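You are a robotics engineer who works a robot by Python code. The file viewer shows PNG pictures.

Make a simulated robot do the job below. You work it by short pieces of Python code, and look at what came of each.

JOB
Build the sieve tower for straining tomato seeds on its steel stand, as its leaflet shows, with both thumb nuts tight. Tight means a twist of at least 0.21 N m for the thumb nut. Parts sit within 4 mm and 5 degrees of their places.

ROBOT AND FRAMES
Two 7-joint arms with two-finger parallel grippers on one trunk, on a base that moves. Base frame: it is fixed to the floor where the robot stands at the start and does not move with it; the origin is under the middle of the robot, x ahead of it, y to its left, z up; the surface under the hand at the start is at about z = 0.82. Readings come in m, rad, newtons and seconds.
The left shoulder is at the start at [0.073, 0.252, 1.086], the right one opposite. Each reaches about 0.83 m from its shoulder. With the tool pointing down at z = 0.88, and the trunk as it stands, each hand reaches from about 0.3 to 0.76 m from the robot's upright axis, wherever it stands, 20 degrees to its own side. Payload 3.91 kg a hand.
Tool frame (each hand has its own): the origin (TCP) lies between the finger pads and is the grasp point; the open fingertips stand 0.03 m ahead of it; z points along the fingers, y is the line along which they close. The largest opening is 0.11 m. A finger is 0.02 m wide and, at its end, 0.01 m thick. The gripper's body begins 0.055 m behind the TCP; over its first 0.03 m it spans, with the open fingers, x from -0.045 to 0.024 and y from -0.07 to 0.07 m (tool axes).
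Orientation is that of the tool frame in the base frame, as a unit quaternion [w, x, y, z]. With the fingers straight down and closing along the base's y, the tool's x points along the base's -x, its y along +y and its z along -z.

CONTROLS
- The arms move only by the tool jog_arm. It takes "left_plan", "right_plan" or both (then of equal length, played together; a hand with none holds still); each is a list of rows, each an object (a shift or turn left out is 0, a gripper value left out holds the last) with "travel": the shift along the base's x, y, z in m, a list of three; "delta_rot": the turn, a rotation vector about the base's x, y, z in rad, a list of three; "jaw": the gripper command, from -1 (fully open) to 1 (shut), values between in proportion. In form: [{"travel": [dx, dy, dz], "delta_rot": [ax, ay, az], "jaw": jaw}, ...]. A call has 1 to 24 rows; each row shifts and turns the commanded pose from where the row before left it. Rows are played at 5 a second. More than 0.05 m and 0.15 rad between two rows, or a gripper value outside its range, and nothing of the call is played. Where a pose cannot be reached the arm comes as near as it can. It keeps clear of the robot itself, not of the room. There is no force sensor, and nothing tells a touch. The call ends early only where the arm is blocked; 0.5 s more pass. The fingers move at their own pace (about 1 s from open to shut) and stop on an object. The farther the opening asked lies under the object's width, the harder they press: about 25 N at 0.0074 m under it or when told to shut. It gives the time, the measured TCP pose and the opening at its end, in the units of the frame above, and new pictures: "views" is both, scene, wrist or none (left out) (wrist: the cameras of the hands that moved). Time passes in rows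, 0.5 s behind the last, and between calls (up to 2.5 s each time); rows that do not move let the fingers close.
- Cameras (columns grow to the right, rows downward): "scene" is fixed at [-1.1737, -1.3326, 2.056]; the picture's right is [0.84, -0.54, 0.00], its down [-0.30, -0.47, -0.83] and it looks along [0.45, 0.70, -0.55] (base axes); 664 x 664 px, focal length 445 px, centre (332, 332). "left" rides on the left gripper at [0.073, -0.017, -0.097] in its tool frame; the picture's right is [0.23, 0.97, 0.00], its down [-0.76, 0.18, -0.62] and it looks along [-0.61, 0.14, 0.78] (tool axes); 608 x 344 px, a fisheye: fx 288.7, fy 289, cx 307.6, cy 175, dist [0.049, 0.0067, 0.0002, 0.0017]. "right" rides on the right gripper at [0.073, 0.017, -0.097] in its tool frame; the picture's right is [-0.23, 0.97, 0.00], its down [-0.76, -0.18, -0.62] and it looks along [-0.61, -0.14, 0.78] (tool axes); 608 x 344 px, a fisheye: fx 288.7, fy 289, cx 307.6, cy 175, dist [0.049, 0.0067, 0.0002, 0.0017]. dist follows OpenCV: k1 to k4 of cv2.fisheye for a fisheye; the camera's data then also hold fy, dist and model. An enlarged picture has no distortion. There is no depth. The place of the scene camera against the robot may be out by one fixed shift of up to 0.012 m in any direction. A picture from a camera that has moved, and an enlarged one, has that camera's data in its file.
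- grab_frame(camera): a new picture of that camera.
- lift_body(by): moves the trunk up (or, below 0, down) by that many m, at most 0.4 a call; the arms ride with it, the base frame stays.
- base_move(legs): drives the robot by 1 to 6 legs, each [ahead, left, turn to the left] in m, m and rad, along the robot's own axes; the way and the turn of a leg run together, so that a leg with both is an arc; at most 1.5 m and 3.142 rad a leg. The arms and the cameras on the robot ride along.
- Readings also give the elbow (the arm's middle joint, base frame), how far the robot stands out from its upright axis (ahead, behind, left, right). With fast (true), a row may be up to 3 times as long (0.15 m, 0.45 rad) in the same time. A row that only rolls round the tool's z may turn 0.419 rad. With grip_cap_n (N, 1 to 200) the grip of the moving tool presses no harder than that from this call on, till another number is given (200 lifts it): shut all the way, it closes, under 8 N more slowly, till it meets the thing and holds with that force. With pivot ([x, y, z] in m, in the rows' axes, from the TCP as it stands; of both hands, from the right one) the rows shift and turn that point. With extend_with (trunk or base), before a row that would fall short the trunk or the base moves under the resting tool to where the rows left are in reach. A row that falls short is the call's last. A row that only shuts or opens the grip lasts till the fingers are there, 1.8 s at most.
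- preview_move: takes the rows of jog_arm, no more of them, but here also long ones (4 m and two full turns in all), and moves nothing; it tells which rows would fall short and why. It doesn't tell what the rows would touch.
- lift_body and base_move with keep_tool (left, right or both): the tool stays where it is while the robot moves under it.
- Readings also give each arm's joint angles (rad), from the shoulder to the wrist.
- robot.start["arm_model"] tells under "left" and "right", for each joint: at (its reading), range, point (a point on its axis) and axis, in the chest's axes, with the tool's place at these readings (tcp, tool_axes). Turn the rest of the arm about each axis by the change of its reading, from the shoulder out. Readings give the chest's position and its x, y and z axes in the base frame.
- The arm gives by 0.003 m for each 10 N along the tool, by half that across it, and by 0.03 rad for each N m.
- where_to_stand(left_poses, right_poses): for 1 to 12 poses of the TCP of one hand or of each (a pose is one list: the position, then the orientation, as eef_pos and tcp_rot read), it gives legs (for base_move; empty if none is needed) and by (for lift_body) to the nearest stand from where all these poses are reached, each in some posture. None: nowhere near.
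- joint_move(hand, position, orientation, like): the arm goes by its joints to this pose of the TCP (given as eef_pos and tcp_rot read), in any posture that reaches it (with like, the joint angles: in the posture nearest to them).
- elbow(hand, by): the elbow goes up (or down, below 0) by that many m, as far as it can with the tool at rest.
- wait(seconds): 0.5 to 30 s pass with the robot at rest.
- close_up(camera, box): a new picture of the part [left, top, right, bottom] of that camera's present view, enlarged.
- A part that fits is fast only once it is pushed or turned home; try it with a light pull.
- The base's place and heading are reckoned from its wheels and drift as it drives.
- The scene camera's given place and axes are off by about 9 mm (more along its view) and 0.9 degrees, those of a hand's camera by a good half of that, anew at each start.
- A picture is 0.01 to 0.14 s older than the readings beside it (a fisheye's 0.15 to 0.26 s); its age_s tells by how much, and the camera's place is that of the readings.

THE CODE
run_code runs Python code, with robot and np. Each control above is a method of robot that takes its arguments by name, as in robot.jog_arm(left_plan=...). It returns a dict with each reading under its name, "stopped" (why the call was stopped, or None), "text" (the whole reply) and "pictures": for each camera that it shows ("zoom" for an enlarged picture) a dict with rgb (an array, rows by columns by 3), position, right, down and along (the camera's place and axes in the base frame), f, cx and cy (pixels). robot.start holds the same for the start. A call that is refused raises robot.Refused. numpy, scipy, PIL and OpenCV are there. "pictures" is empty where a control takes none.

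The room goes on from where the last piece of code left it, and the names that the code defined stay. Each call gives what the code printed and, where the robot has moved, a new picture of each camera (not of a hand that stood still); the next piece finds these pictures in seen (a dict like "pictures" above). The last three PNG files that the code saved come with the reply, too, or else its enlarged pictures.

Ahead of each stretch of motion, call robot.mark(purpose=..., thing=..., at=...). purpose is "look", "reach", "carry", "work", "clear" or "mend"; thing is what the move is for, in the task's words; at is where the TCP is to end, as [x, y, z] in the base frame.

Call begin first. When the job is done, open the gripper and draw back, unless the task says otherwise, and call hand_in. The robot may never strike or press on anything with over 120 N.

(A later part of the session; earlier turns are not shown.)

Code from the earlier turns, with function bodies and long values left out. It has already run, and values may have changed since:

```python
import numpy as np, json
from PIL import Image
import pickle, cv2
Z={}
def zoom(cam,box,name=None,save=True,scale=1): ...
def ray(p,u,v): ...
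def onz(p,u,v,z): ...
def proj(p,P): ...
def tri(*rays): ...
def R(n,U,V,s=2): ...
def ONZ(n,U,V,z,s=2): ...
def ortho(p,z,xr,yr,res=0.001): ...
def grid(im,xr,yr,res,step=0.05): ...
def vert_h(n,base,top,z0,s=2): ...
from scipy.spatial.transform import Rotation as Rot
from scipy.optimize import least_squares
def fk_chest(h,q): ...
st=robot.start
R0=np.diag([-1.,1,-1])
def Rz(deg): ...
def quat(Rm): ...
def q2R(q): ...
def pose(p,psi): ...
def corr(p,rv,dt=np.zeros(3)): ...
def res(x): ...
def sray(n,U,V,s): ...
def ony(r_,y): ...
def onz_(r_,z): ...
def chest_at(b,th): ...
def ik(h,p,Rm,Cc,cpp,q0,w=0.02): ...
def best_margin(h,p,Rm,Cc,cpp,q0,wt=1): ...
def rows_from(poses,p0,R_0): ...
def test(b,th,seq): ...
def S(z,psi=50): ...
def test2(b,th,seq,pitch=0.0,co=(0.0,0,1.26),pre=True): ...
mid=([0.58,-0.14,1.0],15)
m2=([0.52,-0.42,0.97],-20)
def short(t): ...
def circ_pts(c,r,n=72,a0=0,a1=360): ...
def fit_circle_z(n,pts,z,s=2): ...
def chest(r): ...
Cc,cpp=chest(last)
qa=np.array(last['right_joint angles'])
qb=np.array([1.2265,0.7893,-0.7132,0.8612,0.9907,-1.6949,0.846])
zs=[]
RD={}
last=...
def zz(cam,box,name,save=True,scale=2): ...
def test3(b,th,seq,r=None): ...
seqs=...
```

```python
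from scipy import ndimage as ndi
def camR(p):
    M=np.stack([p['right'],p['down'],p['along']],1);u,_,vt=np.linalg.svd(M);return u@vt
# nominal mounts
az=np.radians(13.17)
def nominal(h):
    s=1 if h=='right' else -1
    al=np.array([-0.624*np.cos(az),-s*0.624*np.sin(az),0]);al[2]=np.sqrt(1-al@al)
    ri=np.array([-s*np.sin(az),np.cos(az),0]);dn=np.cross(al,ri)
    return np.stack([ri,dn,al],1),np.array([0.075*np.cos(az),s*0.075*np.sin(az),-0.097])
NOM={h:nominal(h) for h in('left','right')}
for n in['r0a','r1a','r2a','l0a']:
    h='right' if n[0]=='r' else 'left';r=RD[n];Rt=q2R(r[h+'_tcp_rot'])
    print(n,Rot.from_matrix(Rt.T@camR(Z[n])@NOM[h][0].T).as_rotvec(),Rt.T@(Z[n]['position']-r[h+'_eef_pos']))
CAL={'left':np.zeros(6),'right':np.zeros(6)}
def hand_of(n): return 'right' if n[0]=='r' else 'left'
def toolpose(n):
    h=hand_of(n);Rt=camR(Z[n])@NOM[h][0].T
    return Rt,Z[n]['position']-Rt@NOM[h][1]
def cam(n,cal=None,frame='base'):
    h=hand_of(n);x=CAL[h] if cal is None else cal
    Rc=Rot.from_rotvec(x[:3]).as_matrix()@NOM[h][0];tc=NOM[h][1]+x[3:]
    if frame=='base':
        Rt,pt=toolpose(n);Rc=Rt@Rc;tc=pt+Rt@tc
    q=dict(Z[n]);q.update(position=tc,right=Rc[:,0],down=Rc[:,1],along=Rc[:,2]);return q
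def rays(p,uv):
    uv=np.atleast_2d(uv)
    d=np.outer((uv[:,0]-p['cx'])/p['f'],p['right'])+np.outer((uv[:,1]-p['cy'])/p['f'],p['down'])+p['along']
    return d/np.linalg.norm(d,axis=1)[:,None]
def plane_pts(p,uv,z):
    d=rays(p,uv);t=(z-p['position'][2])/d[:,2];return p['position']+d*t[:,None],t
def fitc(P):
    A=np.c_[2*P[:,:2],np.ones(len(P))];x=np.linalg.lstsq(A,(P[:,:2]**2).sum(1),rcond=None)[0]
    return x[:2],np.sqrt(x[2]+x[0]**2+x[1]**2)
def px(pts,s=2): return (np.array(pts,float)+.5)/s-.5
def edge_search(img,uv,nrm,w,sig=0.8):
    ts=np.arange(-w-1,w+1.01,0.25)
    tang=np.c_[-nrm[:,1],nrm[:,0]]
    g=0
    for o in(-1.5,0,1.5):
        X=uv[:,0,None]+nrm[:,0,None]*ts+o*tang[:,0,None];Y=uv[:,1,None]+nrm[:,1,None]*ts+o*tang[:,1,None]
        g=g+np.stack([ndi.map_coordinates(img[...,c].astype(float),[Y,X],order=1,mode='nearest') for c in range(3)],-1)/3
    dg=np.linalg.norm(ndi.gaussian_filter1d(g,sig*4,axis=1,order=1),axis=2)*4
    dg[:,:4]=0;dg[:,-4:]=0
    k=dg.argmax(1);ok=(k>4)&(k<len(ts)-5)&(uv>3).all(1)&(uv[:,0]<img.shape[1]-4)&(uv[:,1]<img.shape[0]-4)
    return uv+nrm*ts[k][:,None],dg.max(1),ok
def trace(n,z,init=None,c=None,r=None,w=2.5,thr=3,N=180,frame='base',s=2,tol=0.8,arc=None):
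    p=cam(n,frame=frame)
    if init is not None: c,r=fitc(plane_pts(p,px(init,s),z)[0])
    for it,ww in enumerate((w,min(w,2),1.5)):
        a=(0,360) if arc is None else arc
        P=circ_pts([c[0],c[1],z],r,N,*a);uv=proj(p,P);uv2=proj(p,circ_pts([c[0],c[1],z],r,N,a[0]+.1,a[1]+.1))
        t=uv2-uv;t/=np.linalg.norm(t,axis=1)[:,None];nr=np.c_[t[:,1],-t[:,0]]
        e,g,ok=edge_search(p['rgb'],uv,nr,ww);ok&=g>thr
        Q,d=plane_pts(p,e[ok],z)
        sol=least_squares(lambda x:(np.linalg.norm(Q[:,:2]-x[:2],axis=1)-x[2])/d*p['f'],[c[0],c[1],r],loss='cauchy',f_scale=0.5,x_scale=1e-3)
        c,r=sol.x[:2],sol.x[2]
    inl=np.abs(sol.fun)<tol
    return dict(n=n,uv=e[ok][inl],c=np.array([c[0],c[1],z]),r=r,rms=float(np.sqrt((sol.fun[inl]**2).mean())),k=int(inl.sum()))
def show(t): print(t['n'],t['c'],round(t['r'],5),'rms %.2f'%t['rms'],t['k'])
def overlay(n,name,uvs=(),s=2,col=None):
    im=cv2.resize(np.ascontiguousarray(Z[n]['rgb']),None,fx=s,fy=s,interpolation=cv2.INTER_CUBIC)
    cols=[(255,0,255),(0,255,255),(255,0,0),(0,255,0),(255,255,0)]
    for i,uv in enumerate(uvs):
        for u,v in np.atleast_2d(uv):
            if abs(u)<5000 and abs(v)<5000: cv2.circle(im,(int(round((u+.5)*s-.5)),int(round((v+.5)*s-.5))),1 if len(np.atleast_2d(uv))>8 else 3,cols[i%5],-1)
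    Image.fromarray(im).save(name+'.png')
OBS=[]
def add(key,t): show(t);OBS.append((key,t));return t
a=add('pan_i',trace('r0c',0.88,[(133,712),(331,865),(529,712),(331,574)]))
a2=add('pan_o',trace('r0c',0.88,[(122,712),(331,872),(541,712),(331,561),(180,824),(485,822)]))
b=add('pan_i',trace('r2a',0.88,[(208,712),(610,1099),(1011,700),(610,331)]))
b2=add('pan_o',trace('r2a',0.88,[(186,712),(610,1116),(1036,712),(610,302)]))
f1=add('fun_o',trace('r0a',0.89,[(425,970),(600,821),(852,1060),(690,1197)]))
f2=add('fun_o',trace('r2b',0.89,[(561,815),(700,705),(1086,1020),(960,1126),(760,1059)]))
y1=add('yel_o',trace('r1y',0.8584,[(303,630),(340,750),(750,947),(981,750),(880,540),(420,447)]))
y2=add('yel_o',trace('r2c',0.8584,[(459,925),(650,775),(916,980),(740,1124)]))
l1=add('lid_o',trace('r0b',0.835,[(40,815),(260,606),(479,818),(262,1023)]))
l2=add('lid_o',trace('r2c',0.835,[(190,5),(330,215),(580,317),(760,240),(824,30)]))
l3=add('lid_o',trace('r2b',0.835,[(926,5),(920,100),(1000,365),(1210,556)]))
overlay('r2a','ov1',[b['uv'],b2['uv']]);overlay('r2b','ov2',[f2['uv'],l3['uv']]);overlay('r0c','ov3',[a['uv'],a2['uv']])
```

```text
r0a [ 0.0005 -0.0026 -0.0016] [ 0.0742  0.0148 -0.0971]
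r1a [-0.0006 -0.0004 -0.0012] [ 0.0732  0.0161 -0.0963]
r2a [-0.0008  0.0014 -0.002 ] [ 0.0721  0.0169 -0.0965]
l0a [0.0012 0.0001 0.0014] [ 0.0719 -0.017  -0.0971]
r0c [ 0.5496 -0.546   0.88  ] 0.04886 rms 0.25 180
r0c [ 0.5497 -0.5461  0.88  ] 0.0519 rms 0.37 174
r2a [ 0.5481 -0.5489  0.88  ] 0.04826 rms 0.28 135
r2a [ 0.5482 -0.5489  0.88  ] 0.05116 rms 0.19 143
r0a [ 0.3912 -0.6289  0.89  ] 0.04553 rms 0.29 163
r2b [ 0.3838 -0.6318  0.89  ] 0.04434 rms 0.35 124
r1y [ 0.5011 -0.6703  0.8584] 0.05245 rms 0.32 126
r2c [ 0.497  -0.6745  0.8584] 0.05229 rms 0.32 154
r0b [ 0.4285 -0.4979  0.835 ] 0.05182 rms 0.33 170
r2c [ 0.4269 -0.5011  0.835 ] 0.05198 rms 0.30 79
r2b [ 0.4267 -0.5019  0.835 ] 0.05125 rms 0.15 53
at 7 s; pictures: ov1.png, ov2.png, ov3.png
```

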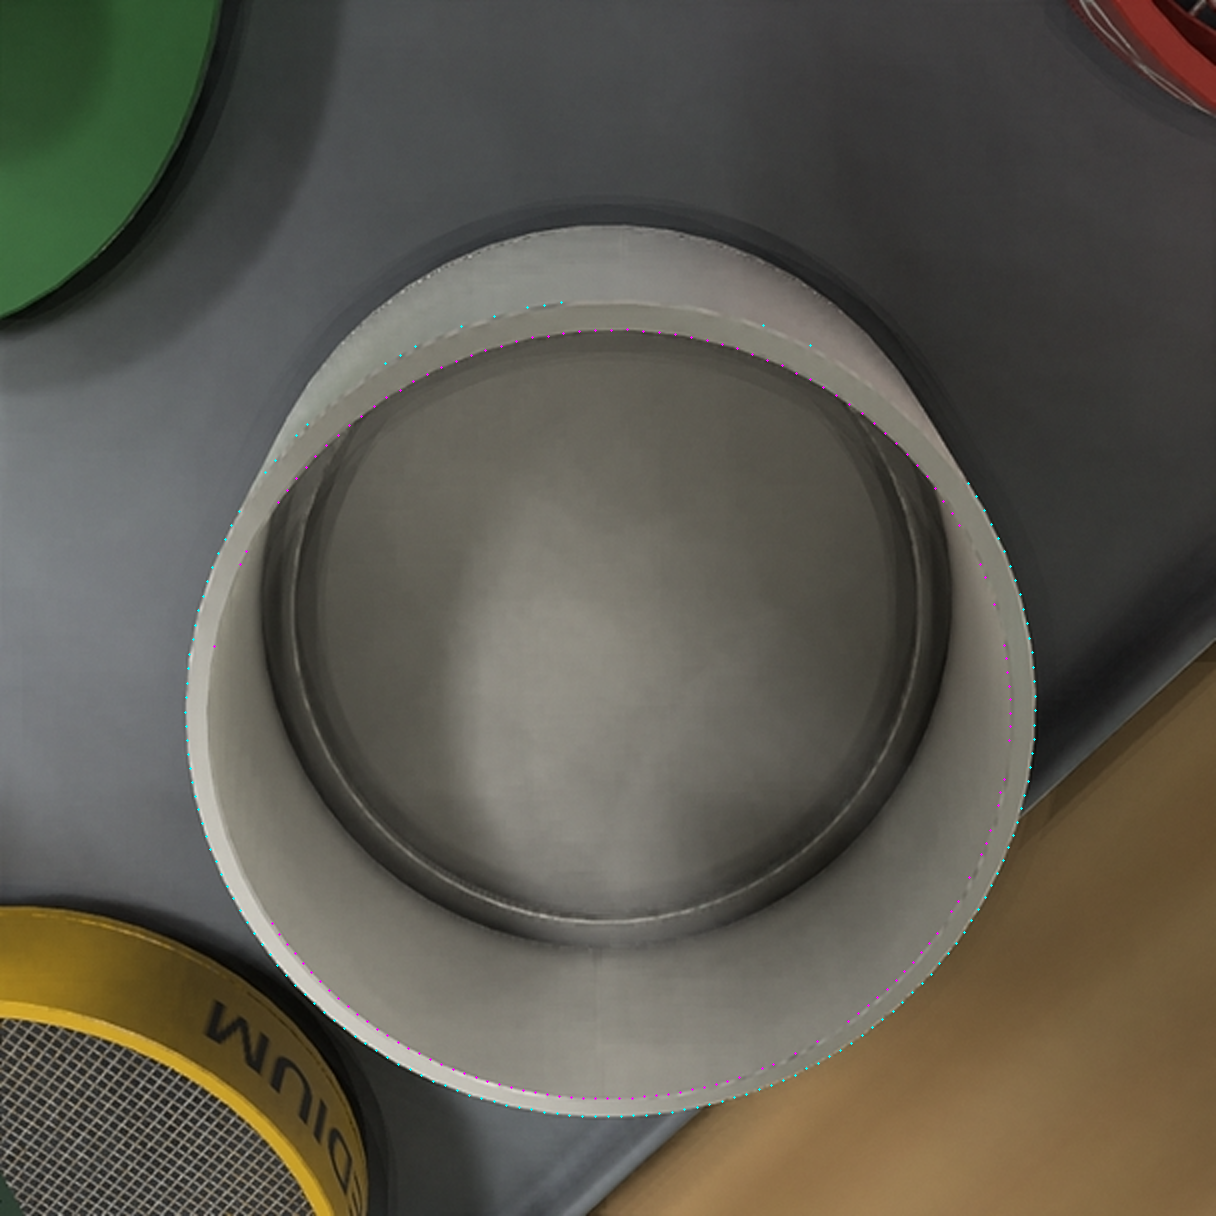

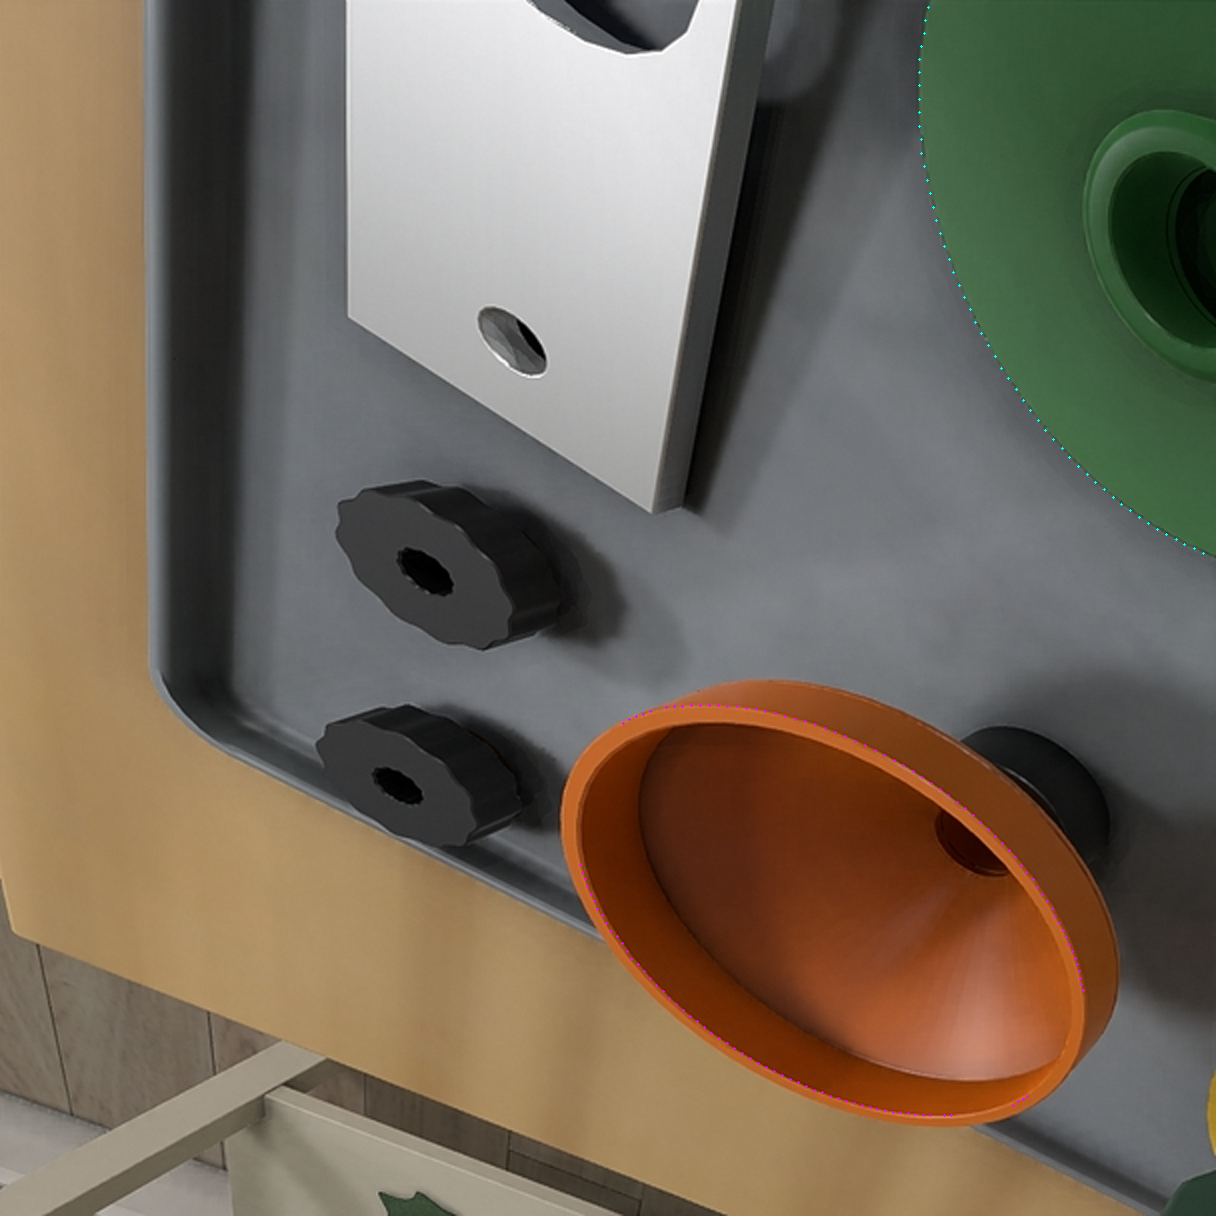

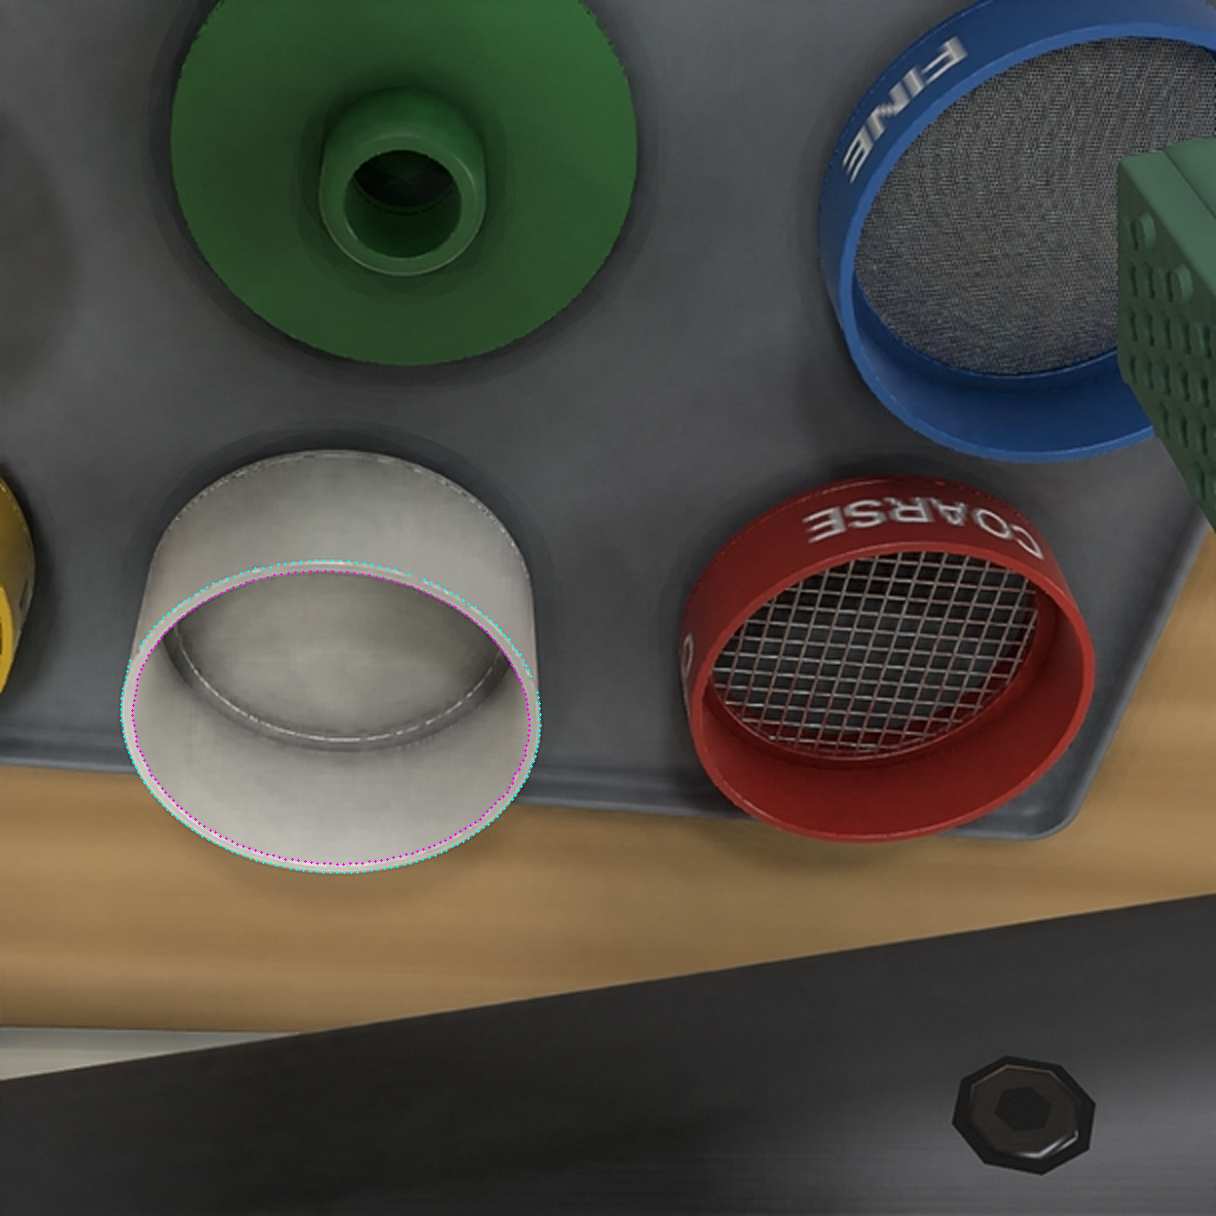

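```python
add('red_o',trace('r0c',0.8584,[(691,700),(870,842),(1096,670),(915,541)]))
add('blu_o',trace('r0b',0.8584,[(666,950),(860,1114),(1131,865),(935,701),(760,775)]))
add('pan_o',trace('l0b',0.88,[(155,885),(200,848),(390,1064),(432,1030),(250,1000)]))
add('red_o',trace('l0b',0.8584,[(546,1040),(600,1000),(700,1164),(748,1120)]))
add('blu_o',trace('l0b',0.8584,[(537,820),(590,766),(720,1001),(773,945)]))
add('lid_o',trace('l0b',0.835,[(186,590),(235,536),(440,837),(489,790)]))
PTS=[('c1','r0b',678,298),('c1','l0b',459,479),('c2','r0b',620,567),('c2','l0b',477,626),('h+','r0b',564,427),('h+','l0b',420,525),
('c3','r0a',733,310),('c3','r2b',347,316),('c4','r0a',757,575),('c4','r2b',653,513),('h-','r0a',823,460),('h-','r2b',513,342),
('n1','r0a',551,423),('n1','r2b',425,571),('n2','r0a',252,386),('n2','r2b',397,786)]
FING=[('r1f',466,346,1,1),('r1f',466,558,-1,1),('r1y',678,417,1,-1),('r1y',818,686,-1,-1)]
def vkey(n): return (hand_of(n),tuple(np.round(Z[n]['position'],4)))
def BA(OBS,PTS,FING,epoch=lambda n:0,sp=0.0005,sr=0.001,verbose=True,same=()):
    views=sorted({vkey(t['n']) for k,t in OBS}|{vkey(p[1]) for p in PTS})
    ck=sorted({k for k,t in OBS});pk=sorted({p[0] for p in PTS});ne=max([epoch(t['n']) for k,t in OBS]+[0])
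    x0=[CAL['right'],CAL['left'],np.zeros(6*len(views)),np.zeros(3*ne),[0.01,0.055,0.03]]
    for k in ck:
        t=[t for kk,t in OBS if kk==k][0];x0.append(np.r_[t['c'],t['r']])
    for k in pk:
        rs=[ray(cam(p[1]),*px(p[2:4])) for p in PTS if p[0]==k];x0.append(tri(*rs)[0])
    x0=np.concatenate(x0);iv=12;ie=iv+6*len(views);ifg=ie+3*ne;ic=ifg+3;ip=ic+4*len(ck)
    names={t['n'] for k,t in OBS}|{p[1] for p in PTS}
    TP={n:toolpose(n) for n in names}
    def f(x,detail=False):
        cal={'right':x[:6],'left':x[6:12]};cams={}
        Mh={h:Rot.from_rotvec(cal[h][:3]).as_matrix()@NOM[h][0] for h in cal}
        Vr=Rot.from_rotvec(x[iv:ie].reshape(-1,6)[:,:3]).as_matrix()
        for n in names:
            h=hand_of(n);i=views.index(vkey(n));Rt,pt=TP[n];Rt=Vr[i]@Rt;pt=pt+x[iv+6*i+3:iv+6*i+6]
            e=epoch(n)
            if e>0:
                E=x[ie+3*(e-1):ie+3*e];c_,s_=np.cos(E[2]),np.sin(E[2]);M=np.array([[c_,-s_,0],[s_,c_,0],[0,0,1]]);Rt=M@Rt;pt=M@pt+np.array([E[0],E[1],0])
            Rc=Rt@Mh[h];cams[n]=dict(f=Z[n]['f'],cx=Z[n]['cx'],cy=Z[n]['cy'],position=pt+Rt@(NOM[h][1]+cal[h][3:]),right=Rc[:,0],down=Rc[:,1],along=Rc[:,2])
        out=[];det=[]
        for k,t in OBS:
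            c=x[ic+4*ck.index(k):][:4];p=cams[t['n']];Q,d=plane_pts(p,t['uv'][::2],c[2])
            e=(np.linalg.norm(Q[:,:2]-c[:2],axis=1)-c[3])/d*p['f'];out.append(e/(0.8 if t['n'][0]=='r' else 1.5));det.append((k,t['n'],round(float(np.sqrt((e**2).mean())),2)))
        for k,n,U,V in PTS:
            e=proj(cams[n],x[ip+3*pk.index(k):][:3])[0]-px([U,V]);out.append(e/0.7);det.append((k,n,e.round(1)))
        w,yy,zt=x[ifg:ifg+3]
        for n,U,V,sx,sy in FING:
            h=hand_of(n);e=proj(cam(n,cal[h],'tool'),np.array([sx*w,sy*yy,zt]))[0]-px([U,V]);out.append(e/2.0);det.append(('fing',n,e.round(1)))
        out.append([(w-0.01)/0.001,(yy-0.055)/0.0005,(zt-0.03)/0.0005])
        out.append(x[:12]/np.tile([.006]*3+[.003]*3,2));out.append(x[iv:ie]/np.tile([sr]*3+[sp]*3,len(views)));out.append(x[ie:ifg]/0.02)
        for a,b,idx,sg in same:
            if a in ck and b in ck: out.append((x[ic+4*ck.index(a):][:4]-x[ic+4*ck.index(b):][:4])[list(idx)]/sg)
        return det if detail else np.concatenate(out)
    s=least_squares(f,x0,x_scale=1e-3,loss='soft_l1',max_nfev=25)
    x=s.x;sd=np.sqrt(np.diag(np.linalg.pinv(s.jac.T@s.jac)))
    res=dict(right=x[:6],left=x[6:12],circ={k:x[ic+4*i:ic+4*i+4] for i,k in enumerate(ck)},pts={k:x[ip+3*i:ip+3*i+3] for i,k in enumerate(pk)},ep=x[ie:ifg],views={v:x[iv+6*i:iv+6*i+6] for i,v in enumerate(views)})
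    if verbose:
        print('right',x[:6],'sd',sd[:6]);print('left',x[6:12],'sd',sd[6:12]);print('fing',x[ifg:ifg+3],'ep',x[ie:ifg])
        for v in views: print(v[0],np.array(v[1]),res['views'][v])
        for i,k in enumerate(ck): print(k,res['circ'][k],'sd',sd[ic+4*i:ic+4*i+4])
        for k in pk: print(k,res['pts'][k])
        print(f(x,True))
    return res
B=BA(OBS,PTS,FING)
```

```text
r0c [ 0.5931 -0.408   0.8584] 0.05232 rms 0.33 170
r0b [ 0.4738 -0.3577  0.8584] 0.0521 rms 0.29 144
l0b [ 0.5467 -0.5421  0.88  ] 0.05226 rms 0.15 152
l0b [ 0.5881 -0.4032  0.8584] 0.05392 rms 0.44 145
l0b [ 0.4711 -0.3557  0.8584] 0.05282 rms 0.18 180
l0b [ 0.4246 -0.4937  0.835 ] 0.05237 rms 0.11 180
right [ 0.0007  0.0004  0.0047  0.0047  0.0013 -0.0011] sd [0.0018 0.0012 0.0024 0.0008 0.0004 0.0013]
left [-0.002   0.0007 -0.0015  0.0004 -0.0024  0.0003] sd [0.0033 0.0033 0.0033 0.0021 0.0027 0.0021]
fing [0.0096 0.0545 0.0299] ep []
left [ 0.3593 -0.0272  1.2501] [ 0.0002  0.     -0.     -0.     -0.      0.    ]
right [ 0.2686 -0.4483  1.2026] [ 0.007  -0.0002  0.0012 -0.0008 -0.0009 -0.0004]
right [ 0.2689 -0.4481  1.2017] [ 0.0002  0.0003  0.0001  0.      0.0001 -0.    ]
right [ 0.5125 -0.467   1.087 ] [-0.0019  0.0048 -0.0028  0.0016  0.0003  0.0003]
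blu_o [ 0.4696 -0.3562  0.858   0.0524] sd [0.0016 0.0008 0.0022 0.0003]
fun_o [ 0.3833 -0.6253  0.8938  0.0446] sd [0.0013 0.0012 0.0021 0.0003]
lid_o [ 0.4242 -0.497   0.8322  0.0524] sd [0.0014 0.0007 0.0024 0.0003]
pan_i [ 0.5479 -0.5468  0.8754  0.0496] sd [0.0019 0.001  0.0022 0.0003]
pan_o [ 0.548  -0.5469  0.8753  0.0526] sd [0.0019 0.001  0.0022 0.0003]
red_o [ 0.5909 -0.4069  0.8561  0.0529] sd [0.0021 0.0008 0.0023 0.0003]
yel_o [ 0.4948 -0.6699  0.86    0.0524] sd [0.0016 0.0016 0.0023 0.0003]
c1 [ 0.3333 -0.3907  0.8442]
c2 [ 0.3794 -0.4073  0.8447]
c3 [ 0.2693 -0.567   0.8308]
c4 [ 0.3152 -0.5841  0.8301]
h+ [ 0.3505 -0.4148  0.8429]
h- [ 0.2978 -0.5601  0.8317]
n1 [ 0.2782 -0.6079  0.8409]
n2 [ 0.2587 -0.6621  0.8416]
[('pan_i', 'r0c', 0.25), ('pan_o', 'r0c', 0.27), ('pan_i', 'r2a', 0.36), ('pan_o', 'r2a', 0.3), ('fun_o', 'r0a', 0.54), ('fun_o', 'r2b', 1.02), ('yel_o', 'r1y', 0.31), ('yel_o', 'r2c', 0.36), ('lid_o', 'r0b', 0.44), ('lid_o', 'r2c', 0.86), ('lid_o', 'r2b', 0.38), ('red_o', 'r0c', 0.27), ('blu_o', 'r0b', 0.28), ('pan_o', 'l0b', 0.27), ('red_o', 'l0b', 1.17), ('blu_o', 'l0b', 0.49), ('lid_o', 'l0b', 0.26), ('c1', 'r0b', array([-0. ,  1.3])), ('c1', 'l0b', array([-0.3,  0.7])), ('c2', 'r0b', array([-0. , -0.1])), ('c2', 'l0b', array([-0.2,  0.3])), ('h+', 'r0b', array([-0. ,  0.1])), ('h+', 'l0b', array([ 0.1, -0.2])), ('c3', 'r0a', array([-0.5,  0.3])), ('c3', 'r2b', array([ 0.1, -0.5])), ('c4', 'r0a', array([0., 0.])), ('c4', 'r2b', array([-0.,  0.])), ('h-', 'r0a', array([0.1, 0. ])), ('h-', 'r2b', array([-0. ,  0.1])), ('n1', 'r0a', array([-0.1,  0.1])), ('n1', 'r2b', array([ 0. , -0.1])), ('n2', 'r0a', array([-0.6,  0.5])), ('n2', 'r2b', array([ 0.1, -2.2])), ('fing', 'r1f', array([-0.1,  0.5])), ('fing', 'r1f', array([ 0.5, -0. ])), ('fing',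 'r1y', array([-2.5,  0. ])), ('fing', 'r1y', array([ 1.2, -0.8]))]
at 7 s; pictures: none, as the robot has not moved
```

```python
def retrace(key,n,src,**kw):
    t=[t for k,t in OBS if k==key and t['n']==src][0]
    return add(key,trace(n,t['c'][2],c=t['c'][:2],r=t['r'],**kw))
for key,n,src in[('pan_o','r1c','r0c'),('pan_i','r1c','r0c'),('red_o','r1c','r0c'),('lid_o','r1b','r0b'),('blu_o','r1b','r0b'),('fun_o','r1a','r0a')]:
    show([t for k,t in OBS if k==key and t['n']==src][0]);retrace(key,n,src,w=3)
for n in['r0a','r1a','r2a']: print(Rot.from_matrix(toolpose(n)[0]@q2R(RD[n]['right_tcp_rot']).T).as_rotvec(),Rot.from_matrix(toolpose(n)[0]@R0.T).as_rotvec(),toolpose(n)[1],RD[n]['right_eef_pos'])
for n in['r2a','r2b','r2c','r0a','r0b','r0c','r1y']: print(n,Z[n]['f'],Z[n]['cx'],Z[n]['cy'])
B=BA(OBS,PTS,FING,sr=0.004,sp=0.001)
```

```text
r0c [ 0.5497 -0.5461  0.88  ] 0.0519 rms 0.37 174
r1c [ 0.5497 -0.5452  0.88  ] 0.05188 rms 0.34 165
r0c [ 0.5496 -0.546   0.88  ] 0.04886 rms 0.25 180
r1c [ 0.5497 -0.545   0.88  ] 0.04892 rms 0.33 171
r0c [ 0.5931 -0.408   0.8584] 0.05232 rms 0.33 170
r1c [ 0.5936 -0.4069  0.8584] 0.05232 rms 0.30 171
r0b [ 0.4285 -0.4979  0.835 ] 0.05182 rms 0.33 170
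r1b [ 0.4284 -0.4968  0.835 ] 0.05183 rms 0.33 173
r0b [ 0.4738 -0.3577  0.8584] 0.0521 rms 0.29 144
r1b [ 0.4741 -0.3565  0.8584] 0.05218 rms 0.28 140
r0a [ 0.3912 -0.6289  0.89  ] 0.04553 rms 0.29 163
r1a [ 0.391  -0.6277  0.89  ] 0.04552 rms 0.27 163
[-0.0005 -0.0026  0.0016] [-0.0005 -0.0006 -0.0004] [ 0.3417 -0.4655  1.1057] [0.3426, -0.4632, 1.1054]
[ 0.0006 -0.0004  0.0012] [ 0.0006  0.0016 -0.0008] [ 0.3418 -0.4652  1.1046] [0.3419, -0.4643, 1.1053]
[0.0016 0.0002 0.002 ] [ 0.0035  0.003  -0.9584] [ 0.5404 -0.5362  0.9897] [0.5399, -0.5355, 0.9903]
r2a 894.7 294.8 623.4
r2b 558.2 880.7 569.7
r2c 625.7 539.6 474.5
r0a 781.7 656.0 670.8
r0b 827.3 153.6 625.4
r0c 880.8 227.7 303.8
r1y 1390.0 838.9 344.2
right [-0.001   0.0032  0.0048  0.0049  0.0012 -0.0021] sd [0.0029 0.0025 0.0028 0.0007 0.0006 0.0012]
left [-0.0029  0.0011 -0.001   0.0014 -0.0039 -0.0012] sd [0.0045 0.0041 0.0042 0.0023 0.003  0.0022]
fing [0.0097 0.0549 0.0301] ep []
left [ 0.3593 -0.0272  1.2501] [ 0.0017  0.0004  0.0007 -0.0001 -0.0003  0.0001]
right [ 0.2686 -0.4483  1.2026] [ 0.0048 -0.0004  0.0001 -0.0003  0.0002 -0.0001]
right [ 0.2689 -0.4481  1.2017] [ 0.0017  0.      0.0005 -0.0002 -0.0001 -0.0003]
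right [ 0.5125 -0.467   1.087 ] [-0.0014  0.0092 -0.0055  0.0008  0.0002  0.0003]
blu_o [ 0.468  -0.3558  0.8604  0.0521] sd [0.0013 0.0009 0.002  0.0003]
fun_o [ 0.3821 -0.6237  0.8959  0.0446] sd [0.001  0.0011 0.0019 0.0002]
lid_o [ 0.4227 -0.4959  0.8345  0.0521] sd [0.001  0.0007 0.0021 0.0003]
pan_i [ 0.5461 -0.5456  0.8772  0.0493] sd [0.0014 0.001  0.0019 0.0003]
pan_o [ 0.5461 -0.5457  0.8772  0.0523] sd [0.0014 0.001  0.0019 0.0003]
red_o [ 0.5887 -0.4064  0.8581  0.0525] sd [0.0018 0.001  0.0021 0.0003]
yel_o [ 0.4927 -0.6684  0.8609  0.0521] sd [0.0013 0.0014 0.002  0.0003]
c1 [ 0.3319 -0.3899  0.8468]
c2 [ 0.3781 -0.4065  0.8474]
c3 [ 0.2684 -0.5651  0.8339]
c4 [ 0.3141 -0.5822  0.8329]
h+ [ 0.3494 -0.414   0.8457]
h- [ 0.2968 -0.5583  0.8347]
n1 [ 0.2771 -0.6059  0.8437]
n2 [ 0.2577 -0.66    0.8445]
[('pan_i', 'r0c', 0.26), ('pan_o', 'r0c', 0.23), ('pan_i', 'r2a', 0.43), ('pan_o', 'r2a', 0.38), ('fun_o', 'r0a', 0.28), ('fun_o', 'r2b', 1.49), ('yel_o', 'r1y', 0.38), ('yel_o', 'r2c', 0.45), ('lid_o', 'r0b', 0.33), ('lid_o', 'r2c', 1.17), ('lid_o', 'r2b', 0.49), ('red_o', 'r0c', 0.23), ('blu_o', 'r0b', 0.25), ('pan_o', 'l0b', 0.26), ('red_o', 'l0b', 1.18), ('blu_o', 'l0b', 0.48), ('lid_o', 'l0b', 0.25), ('pan_o', 'r1c', 0.25), ('pan_i', 'r1c', 0.39), ('red_o', 'r1c', 0.27), ('lid_o', 'r1b', 0.33), ('blu_o', 'r1b', 0.24), ('fun_o', 'r1a', 0.35), ('c1', 'r0b', array([ 0. , -0.1])), ('c1', 'l0b', array([-0.2,  0.3])), ('c2', 'r0b', array([ 0. , -0.2])), ('c2', 'l0b', array([-0.2,  0.5])), ('h+', 'r0b', array([-0.,  0.])), ('h+', 'l0b', array([ 0. , -0.1])), ('c3', 'r0a', array([-0.,  0.])), ('c3', 'r2b', array([ 0., -0.])), ('c4', 'r0a', array([ 0.4, -0.2])), ('c4', 'r2b', array([-0.1,  0.4])), ('h-', 'r0a', array([ 0.5, -0.2])), ('h-', 'r2b', array([-0.1,  0.5])),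 ('n1', 'r0a', array([ 0.3, -0.2])), ('n1', 'r2b', array([-0.1,  0.3])), ('n2', 'r0a', array([-0.5,  0.4])), ('n2', 'r2b', array([ 0.1, -1.3])), ('fing', 'r1f', array([-0.3,  0.3])), ('fing', 'r1f', array([ 0.3, -0.3])), ('fing', 'r1y', array([-1.9,  0.4])), ('fing', 'r1y', array([ 1.6, -0.3]))]
at 7 s; pictures: none, as the robot has not moved
```

```python
OBS=[(k,t) for k,t in OBS if k!='lid_o' and not(k=='fun_o' and t['n']=='r2b') and not (k=='red_o' and t['n']=='l0b')]
t1=add('fun_o',trace('r2b',0.89,[(561,815),(700,705),(1086,1020),(960,1126),(700,1024),(850,1110)],w=2))
t2=add('fun_i',trace('r2b',0.89,[(579,815),(700,722),(1069,1010),(950,1115)],w=2))
t3=add('fun_i',trace('r0a',0.89,[(439,970),(600,837),(838,1060),(690,1185)],w=2))
t4=add('neck_i',trace('r0b',0.855,[(203,870),(257,921),(312,872),(257,821)],w=2))
t5=add('neck_i',trace('r2b',0.855,[(1112,215),(1165,152),(1210,345),(1145,300)],w=3))
overlay('r2b','ov1',[t1['uv'],t2['uv'],t5['uv']]);overlay('r2c','ov2',[y2['uv']])
B=BA(OBS,PTS,FING,sr=0.002,sp=0.001)
```

```text
r2b [ 0.3832 -0.6335  0.89  ] 0.04579 rms 0.37 171
r2b [ 0.3831 -0.6333  0.89  ] 0.04286 rms 0.28 179
r0a [ 0.3912 -0.6288  0.89  ] 0.04255 rms 0.19 180
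r0b [ 0.4292 -0.4978  0.855 ] 0.01245 rms 0.17 180
r2b [ 0.4262 -0.5013  0.855 ] 0.0125 rms 0.23 104
right [-0.004   0.0034  0.0017  0.0043  0.0003 -0.0016] sd [0.0014 0.0013 0.0025 0.0009 0.0004 0.0016]
left [ 0.0013 -0.0001 -0.0019 -0.0005 -0.002   0.0028] sd [0.004  0.0048 0.0043 0.0023 0.0031 0.0028]
fing [0.0096 0.0545 0.0298] ep []
left [ 0.3593 -0.0272  1.2501] [-0.0003  0.      0.0007 -0.     -0.0002 -0.0003]
right [ 0.2686 -0.4483  1.2026] [ 0.0012  0.0002 -0.0003  0.0017 -0.0004  0.0006]
right [ 0.2689 -0.4481  1.2017] [-0.0006  0.0005  0.0007  0.0018 -0.0013  0.0003]
right [ 0.5125 -0.467   1.087 ] [-0.0004 -0.0001 -0.0005  0.0023 -0.0002  0.0004]
blu_o [ 0.4713 -0.356   0.8583  0.0524] sd [0.0022 0.0011 0.0029 0.0004]
fun_i [ 0.3856 -0.6254  0.8947  0.0419] sd [0.0019 0.0017 0.0028 0.0003]
fun_o [ 0.3856 -0.6255  0.8946  0.0449] sd [0.0019 0.0017 0.0028 0.0003]
neck_i [ 0.4259 -0.4967  0.855   0.0125] sd [0.002  0.001  0.003  0.0001]
pan_i [ 0.5493 -0.5464  0.8764  0.0494] sd [0.0026 0.0013 0.0029 0.0004]
pan_o [ 0.5494 -0.5464  0.8764  0.0524] sd [0.0026 0.0013 0.0029 0.0004]
red_o [ 0.5916 -0.4067  0.8572  0.0526] sd [0.0549 0.0072 0.0585 0.0089]
yel_o [ 0.4969 -0.6702  0.8588  0.0523] sd [0.0024 0.002  0.003  0.0004]
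c1 [ 0.3346 -0.3906  0.8441]
c2 [ 0.3811 -0.4072  0.8449]
c3 [ 0.2712 -0.5682  0.829 ]
c4 [ 0.3174 -0.585   0.8288]
h+ [ 0.3523 -0.4148  0.8431]
h- [ 0.2999 -0.5611  0.8304]
n1 [ 0.2802 -0.6094  0.8389]
n2 [ 0.2606 -0.6646  0.8389]
[('pan_i', 'r0c', 0.26), ('pan_o', 'r0c', 0.22), ('pan_i', 'r2a', 0.25), ('pan_o', 'r2a', 0.16), ('fun_o', 'r0a', 0.22), ('yel_o', 'r1y', 0.29), ('yel_o', 'r2c', 0.25), ('red_o', 'r0c', 0.22), ('blu_o', 'r0b', 0.24), ('pan_o', 'l0b', 0.17), ('blu_o', 'l0b', 0.26), ('pan_o', 'r1c', 0.22), ('pan_i', 'r1c', 0.4), ('red_o', 'r1c', 0.26), ('blu_o', 'r1b', 0.23), ('fun_o', 'r1a', 0.21), ('fun_o', 'r2b', 0.3), ('fun_i', 'r2b', 0.3), ('fun_i', 'r0a', 0.17), ('neck_i', 'r0b', 0.19), ('neck_i', 'r2b', 0.27), ('c1', 'r0b', array([-0. , -0.1])), ('c1', 'l0b', array([-0.1,  0.2])), ('c2', 'r0b', array([-0. , -0.2])), ('c2', 'l0b', array([-0.3,  0.7])), ('h+', 'r0b', array([-0.,  0.])), ('h+', 'l0b', array([0., 0.])), ('c3', 'r0a', array([-0.4,  0.2])), ('c3', 'r2b', array([ 0.1, -0.3])), ('c4', 'r0a', array([ 0.4, -0.1])), ('c4', 'r2b', array([-0.1,  0.4])), ('h-', 'r0a', array([ 0.2, -0. ])), ('h-', 'r2b', array([-0. ,  0.1])), ('n1', 'r0a', array([ 0.4, -0.2])), ('n1', 'r2b', array([-0.1,  0.5])), ('n2', 'r0a', array([-0.2,  0.2])), ('n2', 'r2b', array([-0. , -0.2])), ('fing', 'r1f', array([0.2, 0.5])), ('fing', 'r1f', array([ 0.5, -0.3])), ('fing', 'r1y', array([-1.9, -0.4])), ('fing', 'r1y', array([ 1.1, -1. ]))]
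at 7 s; pictures: ov1.png, ov2.png
```

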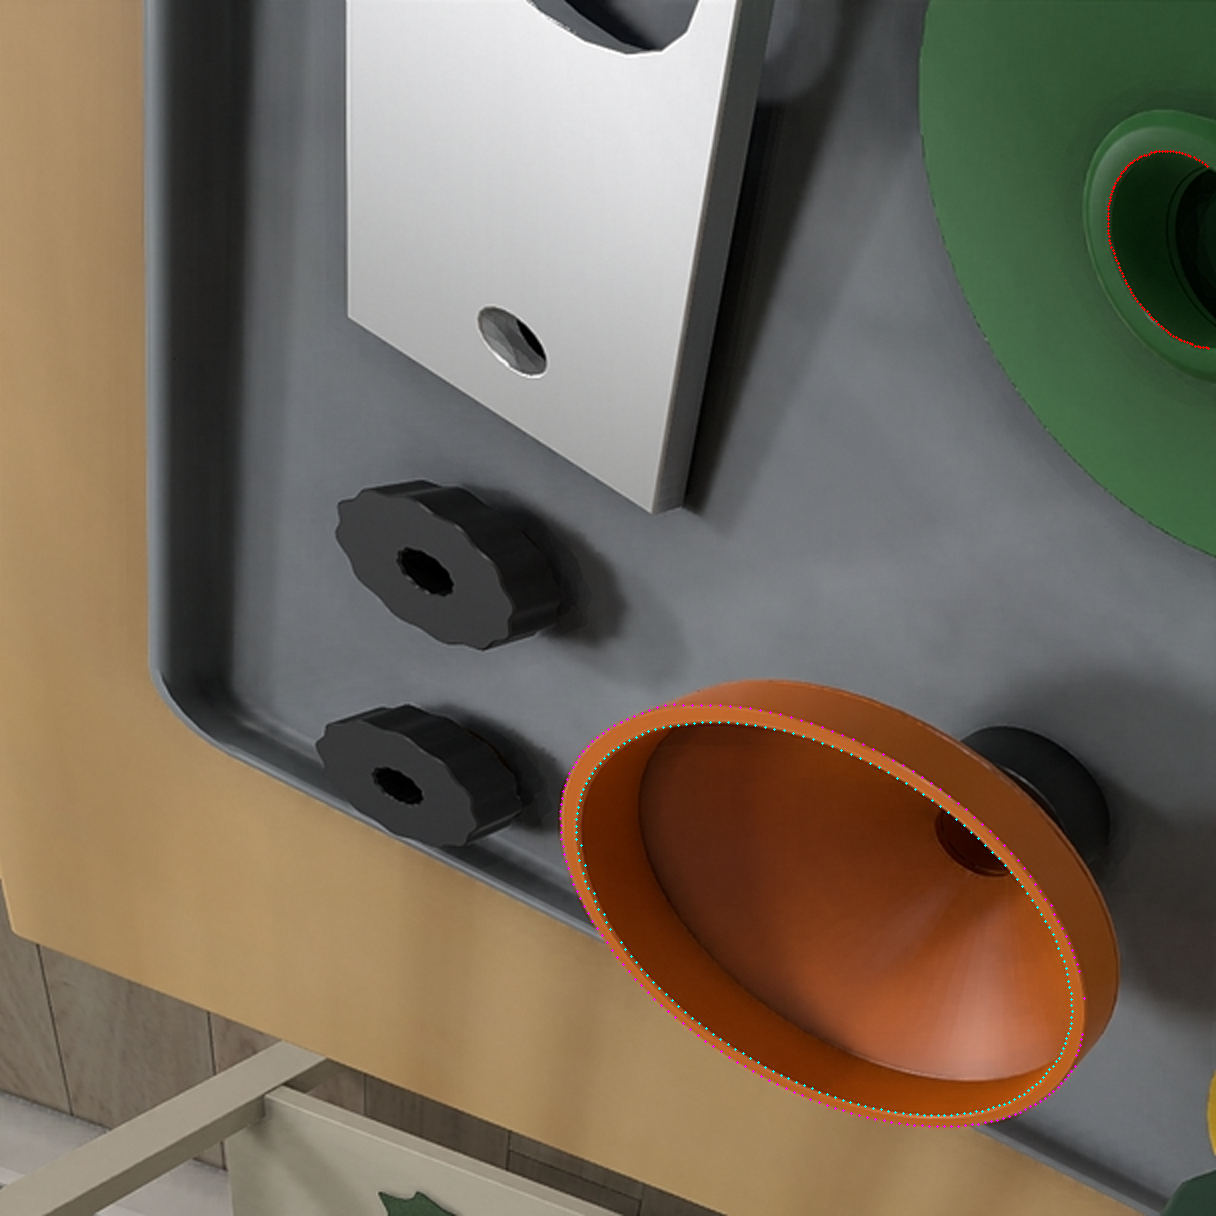

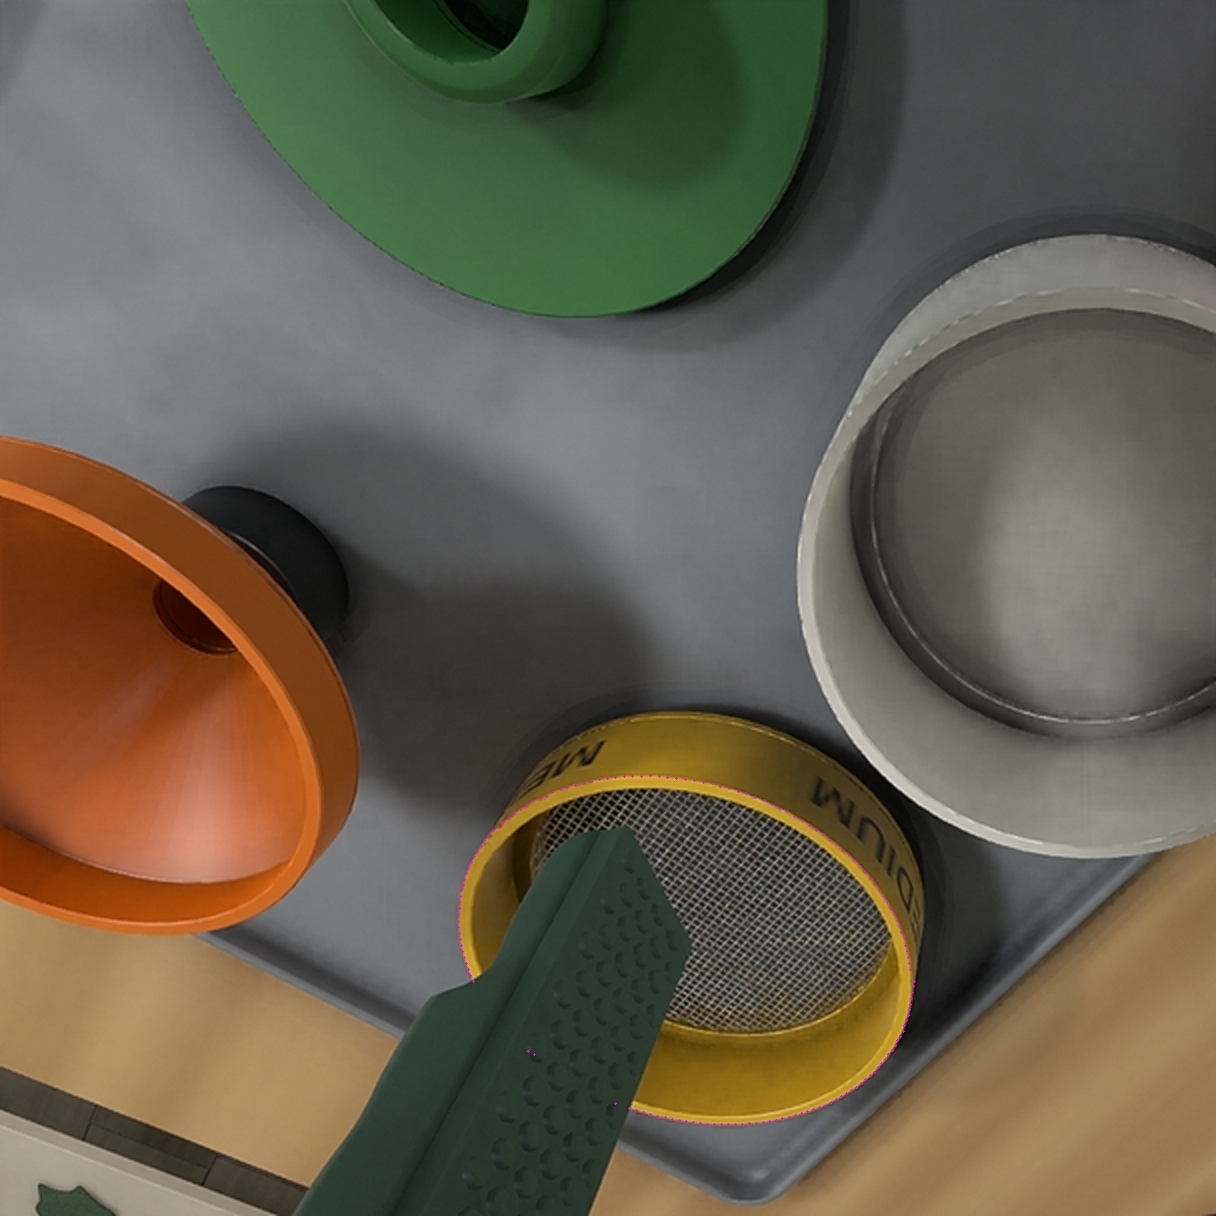

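```python
CAL['right']=B['right'].copy()
zz('left',[345,95,505,255],'l1a',save=False);zz('left',[0,0,140,140],'l1b',save=False)
EPOCH0=set(Z.keys())
robot.mark(purpose='reach',thing='pan (stance from which tray and stand are in reach)',at=[0.54,-0.535,0.99])
r=robot.base_move(legs=[[0.112,0.018,float(np.radians(35))]],keep_tool='right');print(r['text']);last=r
```

```text
t: 10.4
left_eef_pos: [0.4681, 0.1076, 1.1532]
left_tcp_rot: [0.0, -0.123, 0.992, 0.0]
left_grip_width: 0.11
left_joint angles: [1.908, 0.178, -1.573, 1.51, -1.377, 1.614, -1.805]
left_elbow: [0.3005, 0.3668, 1.3239]
right_eef_pos: [0.5416, -0.5349, 0.9892]
right_tcp_rot: [0.0, 0.461, 0.887, -0.002]
right_grip_width: 0.1099
right_joint angles: [0.45, 1.433, -0.387, 1.381, 1.454, -1.478, 1.066]
right_elbow: [0.2337, -0.536, 1.2135]
trunk travel left (down, up): [-0.511, 0.004]
robot x, y, heading: [0.0421, 0.0134, 0.246]
stands out: [0.477, 0.28, 0.339, 0.7]
chest position: [0.0323, 0.0096, 1.2606]
chest axes: [[0.961, 0.2406, -0.1365], [-0.2428, 0.9701, 0.0003], [0.1325, 0.0328, 0.9906]]
cut short: leg 1
at 10 s; pictures: scene, left, 120_zoom.png, 121_zoom.png
```

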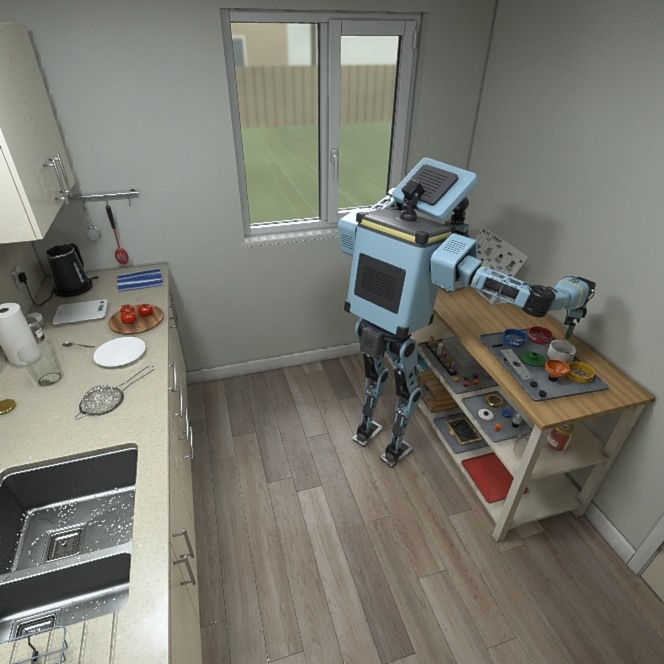

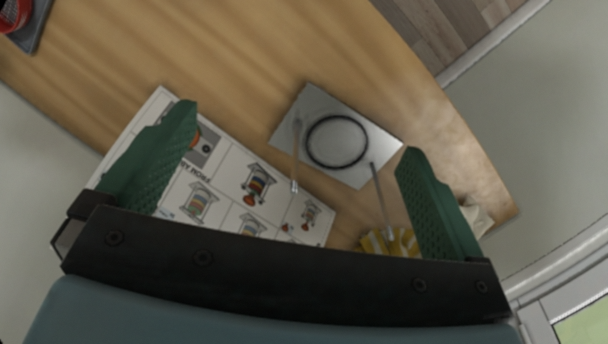

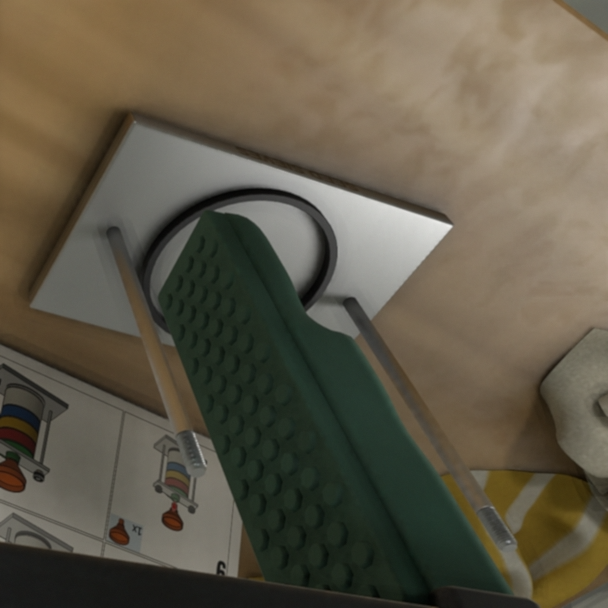

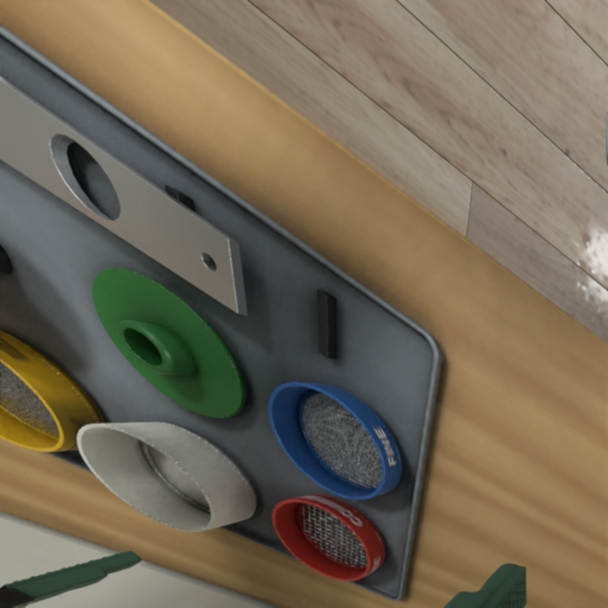

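```python
print(r['stopped'])
zz('left',[255,70,415,240],'l2a')
zz('right',[225,0,395,170],'r3a',save=False);zz('right',[25,0,175,180],'r3b',save=False);zz('right',[140,0,300,230],'r3c',save=False)
EPOCH1={'l2a','r3a','r3b','r3c'}
def test4(b,th,seq,r=None,first=True):
    r=r or last
    bx,by,bt=r['robot x, y, heading']
    M=Rz(np.degrees(bt)-th)
    tf=lambda p:M@(np.array(p)-np.array([b[0],b[1],0]))+np.array([bx,by,0])
    ps=([(tf(r['right_eef_pos']),M@q2R(r['right_tcp_rot']))] if first else [])+[(tf(p),M@Rz(psi)@R0) for p,psi in seq]
    return robot.preview_move(right_plan=rows_from(ps,np.array(r['right_eef_pos']),q2R(r['right_tcp_rot'])))['text']
for k,s in seqs.items(): print(k,short(test4((0.10,0.05),35,s)))
```

```text
None
pan every row is in reach
nut every row is in reach
bar every row is in reach
at 10 s; pictures: scene, l2a.png
```

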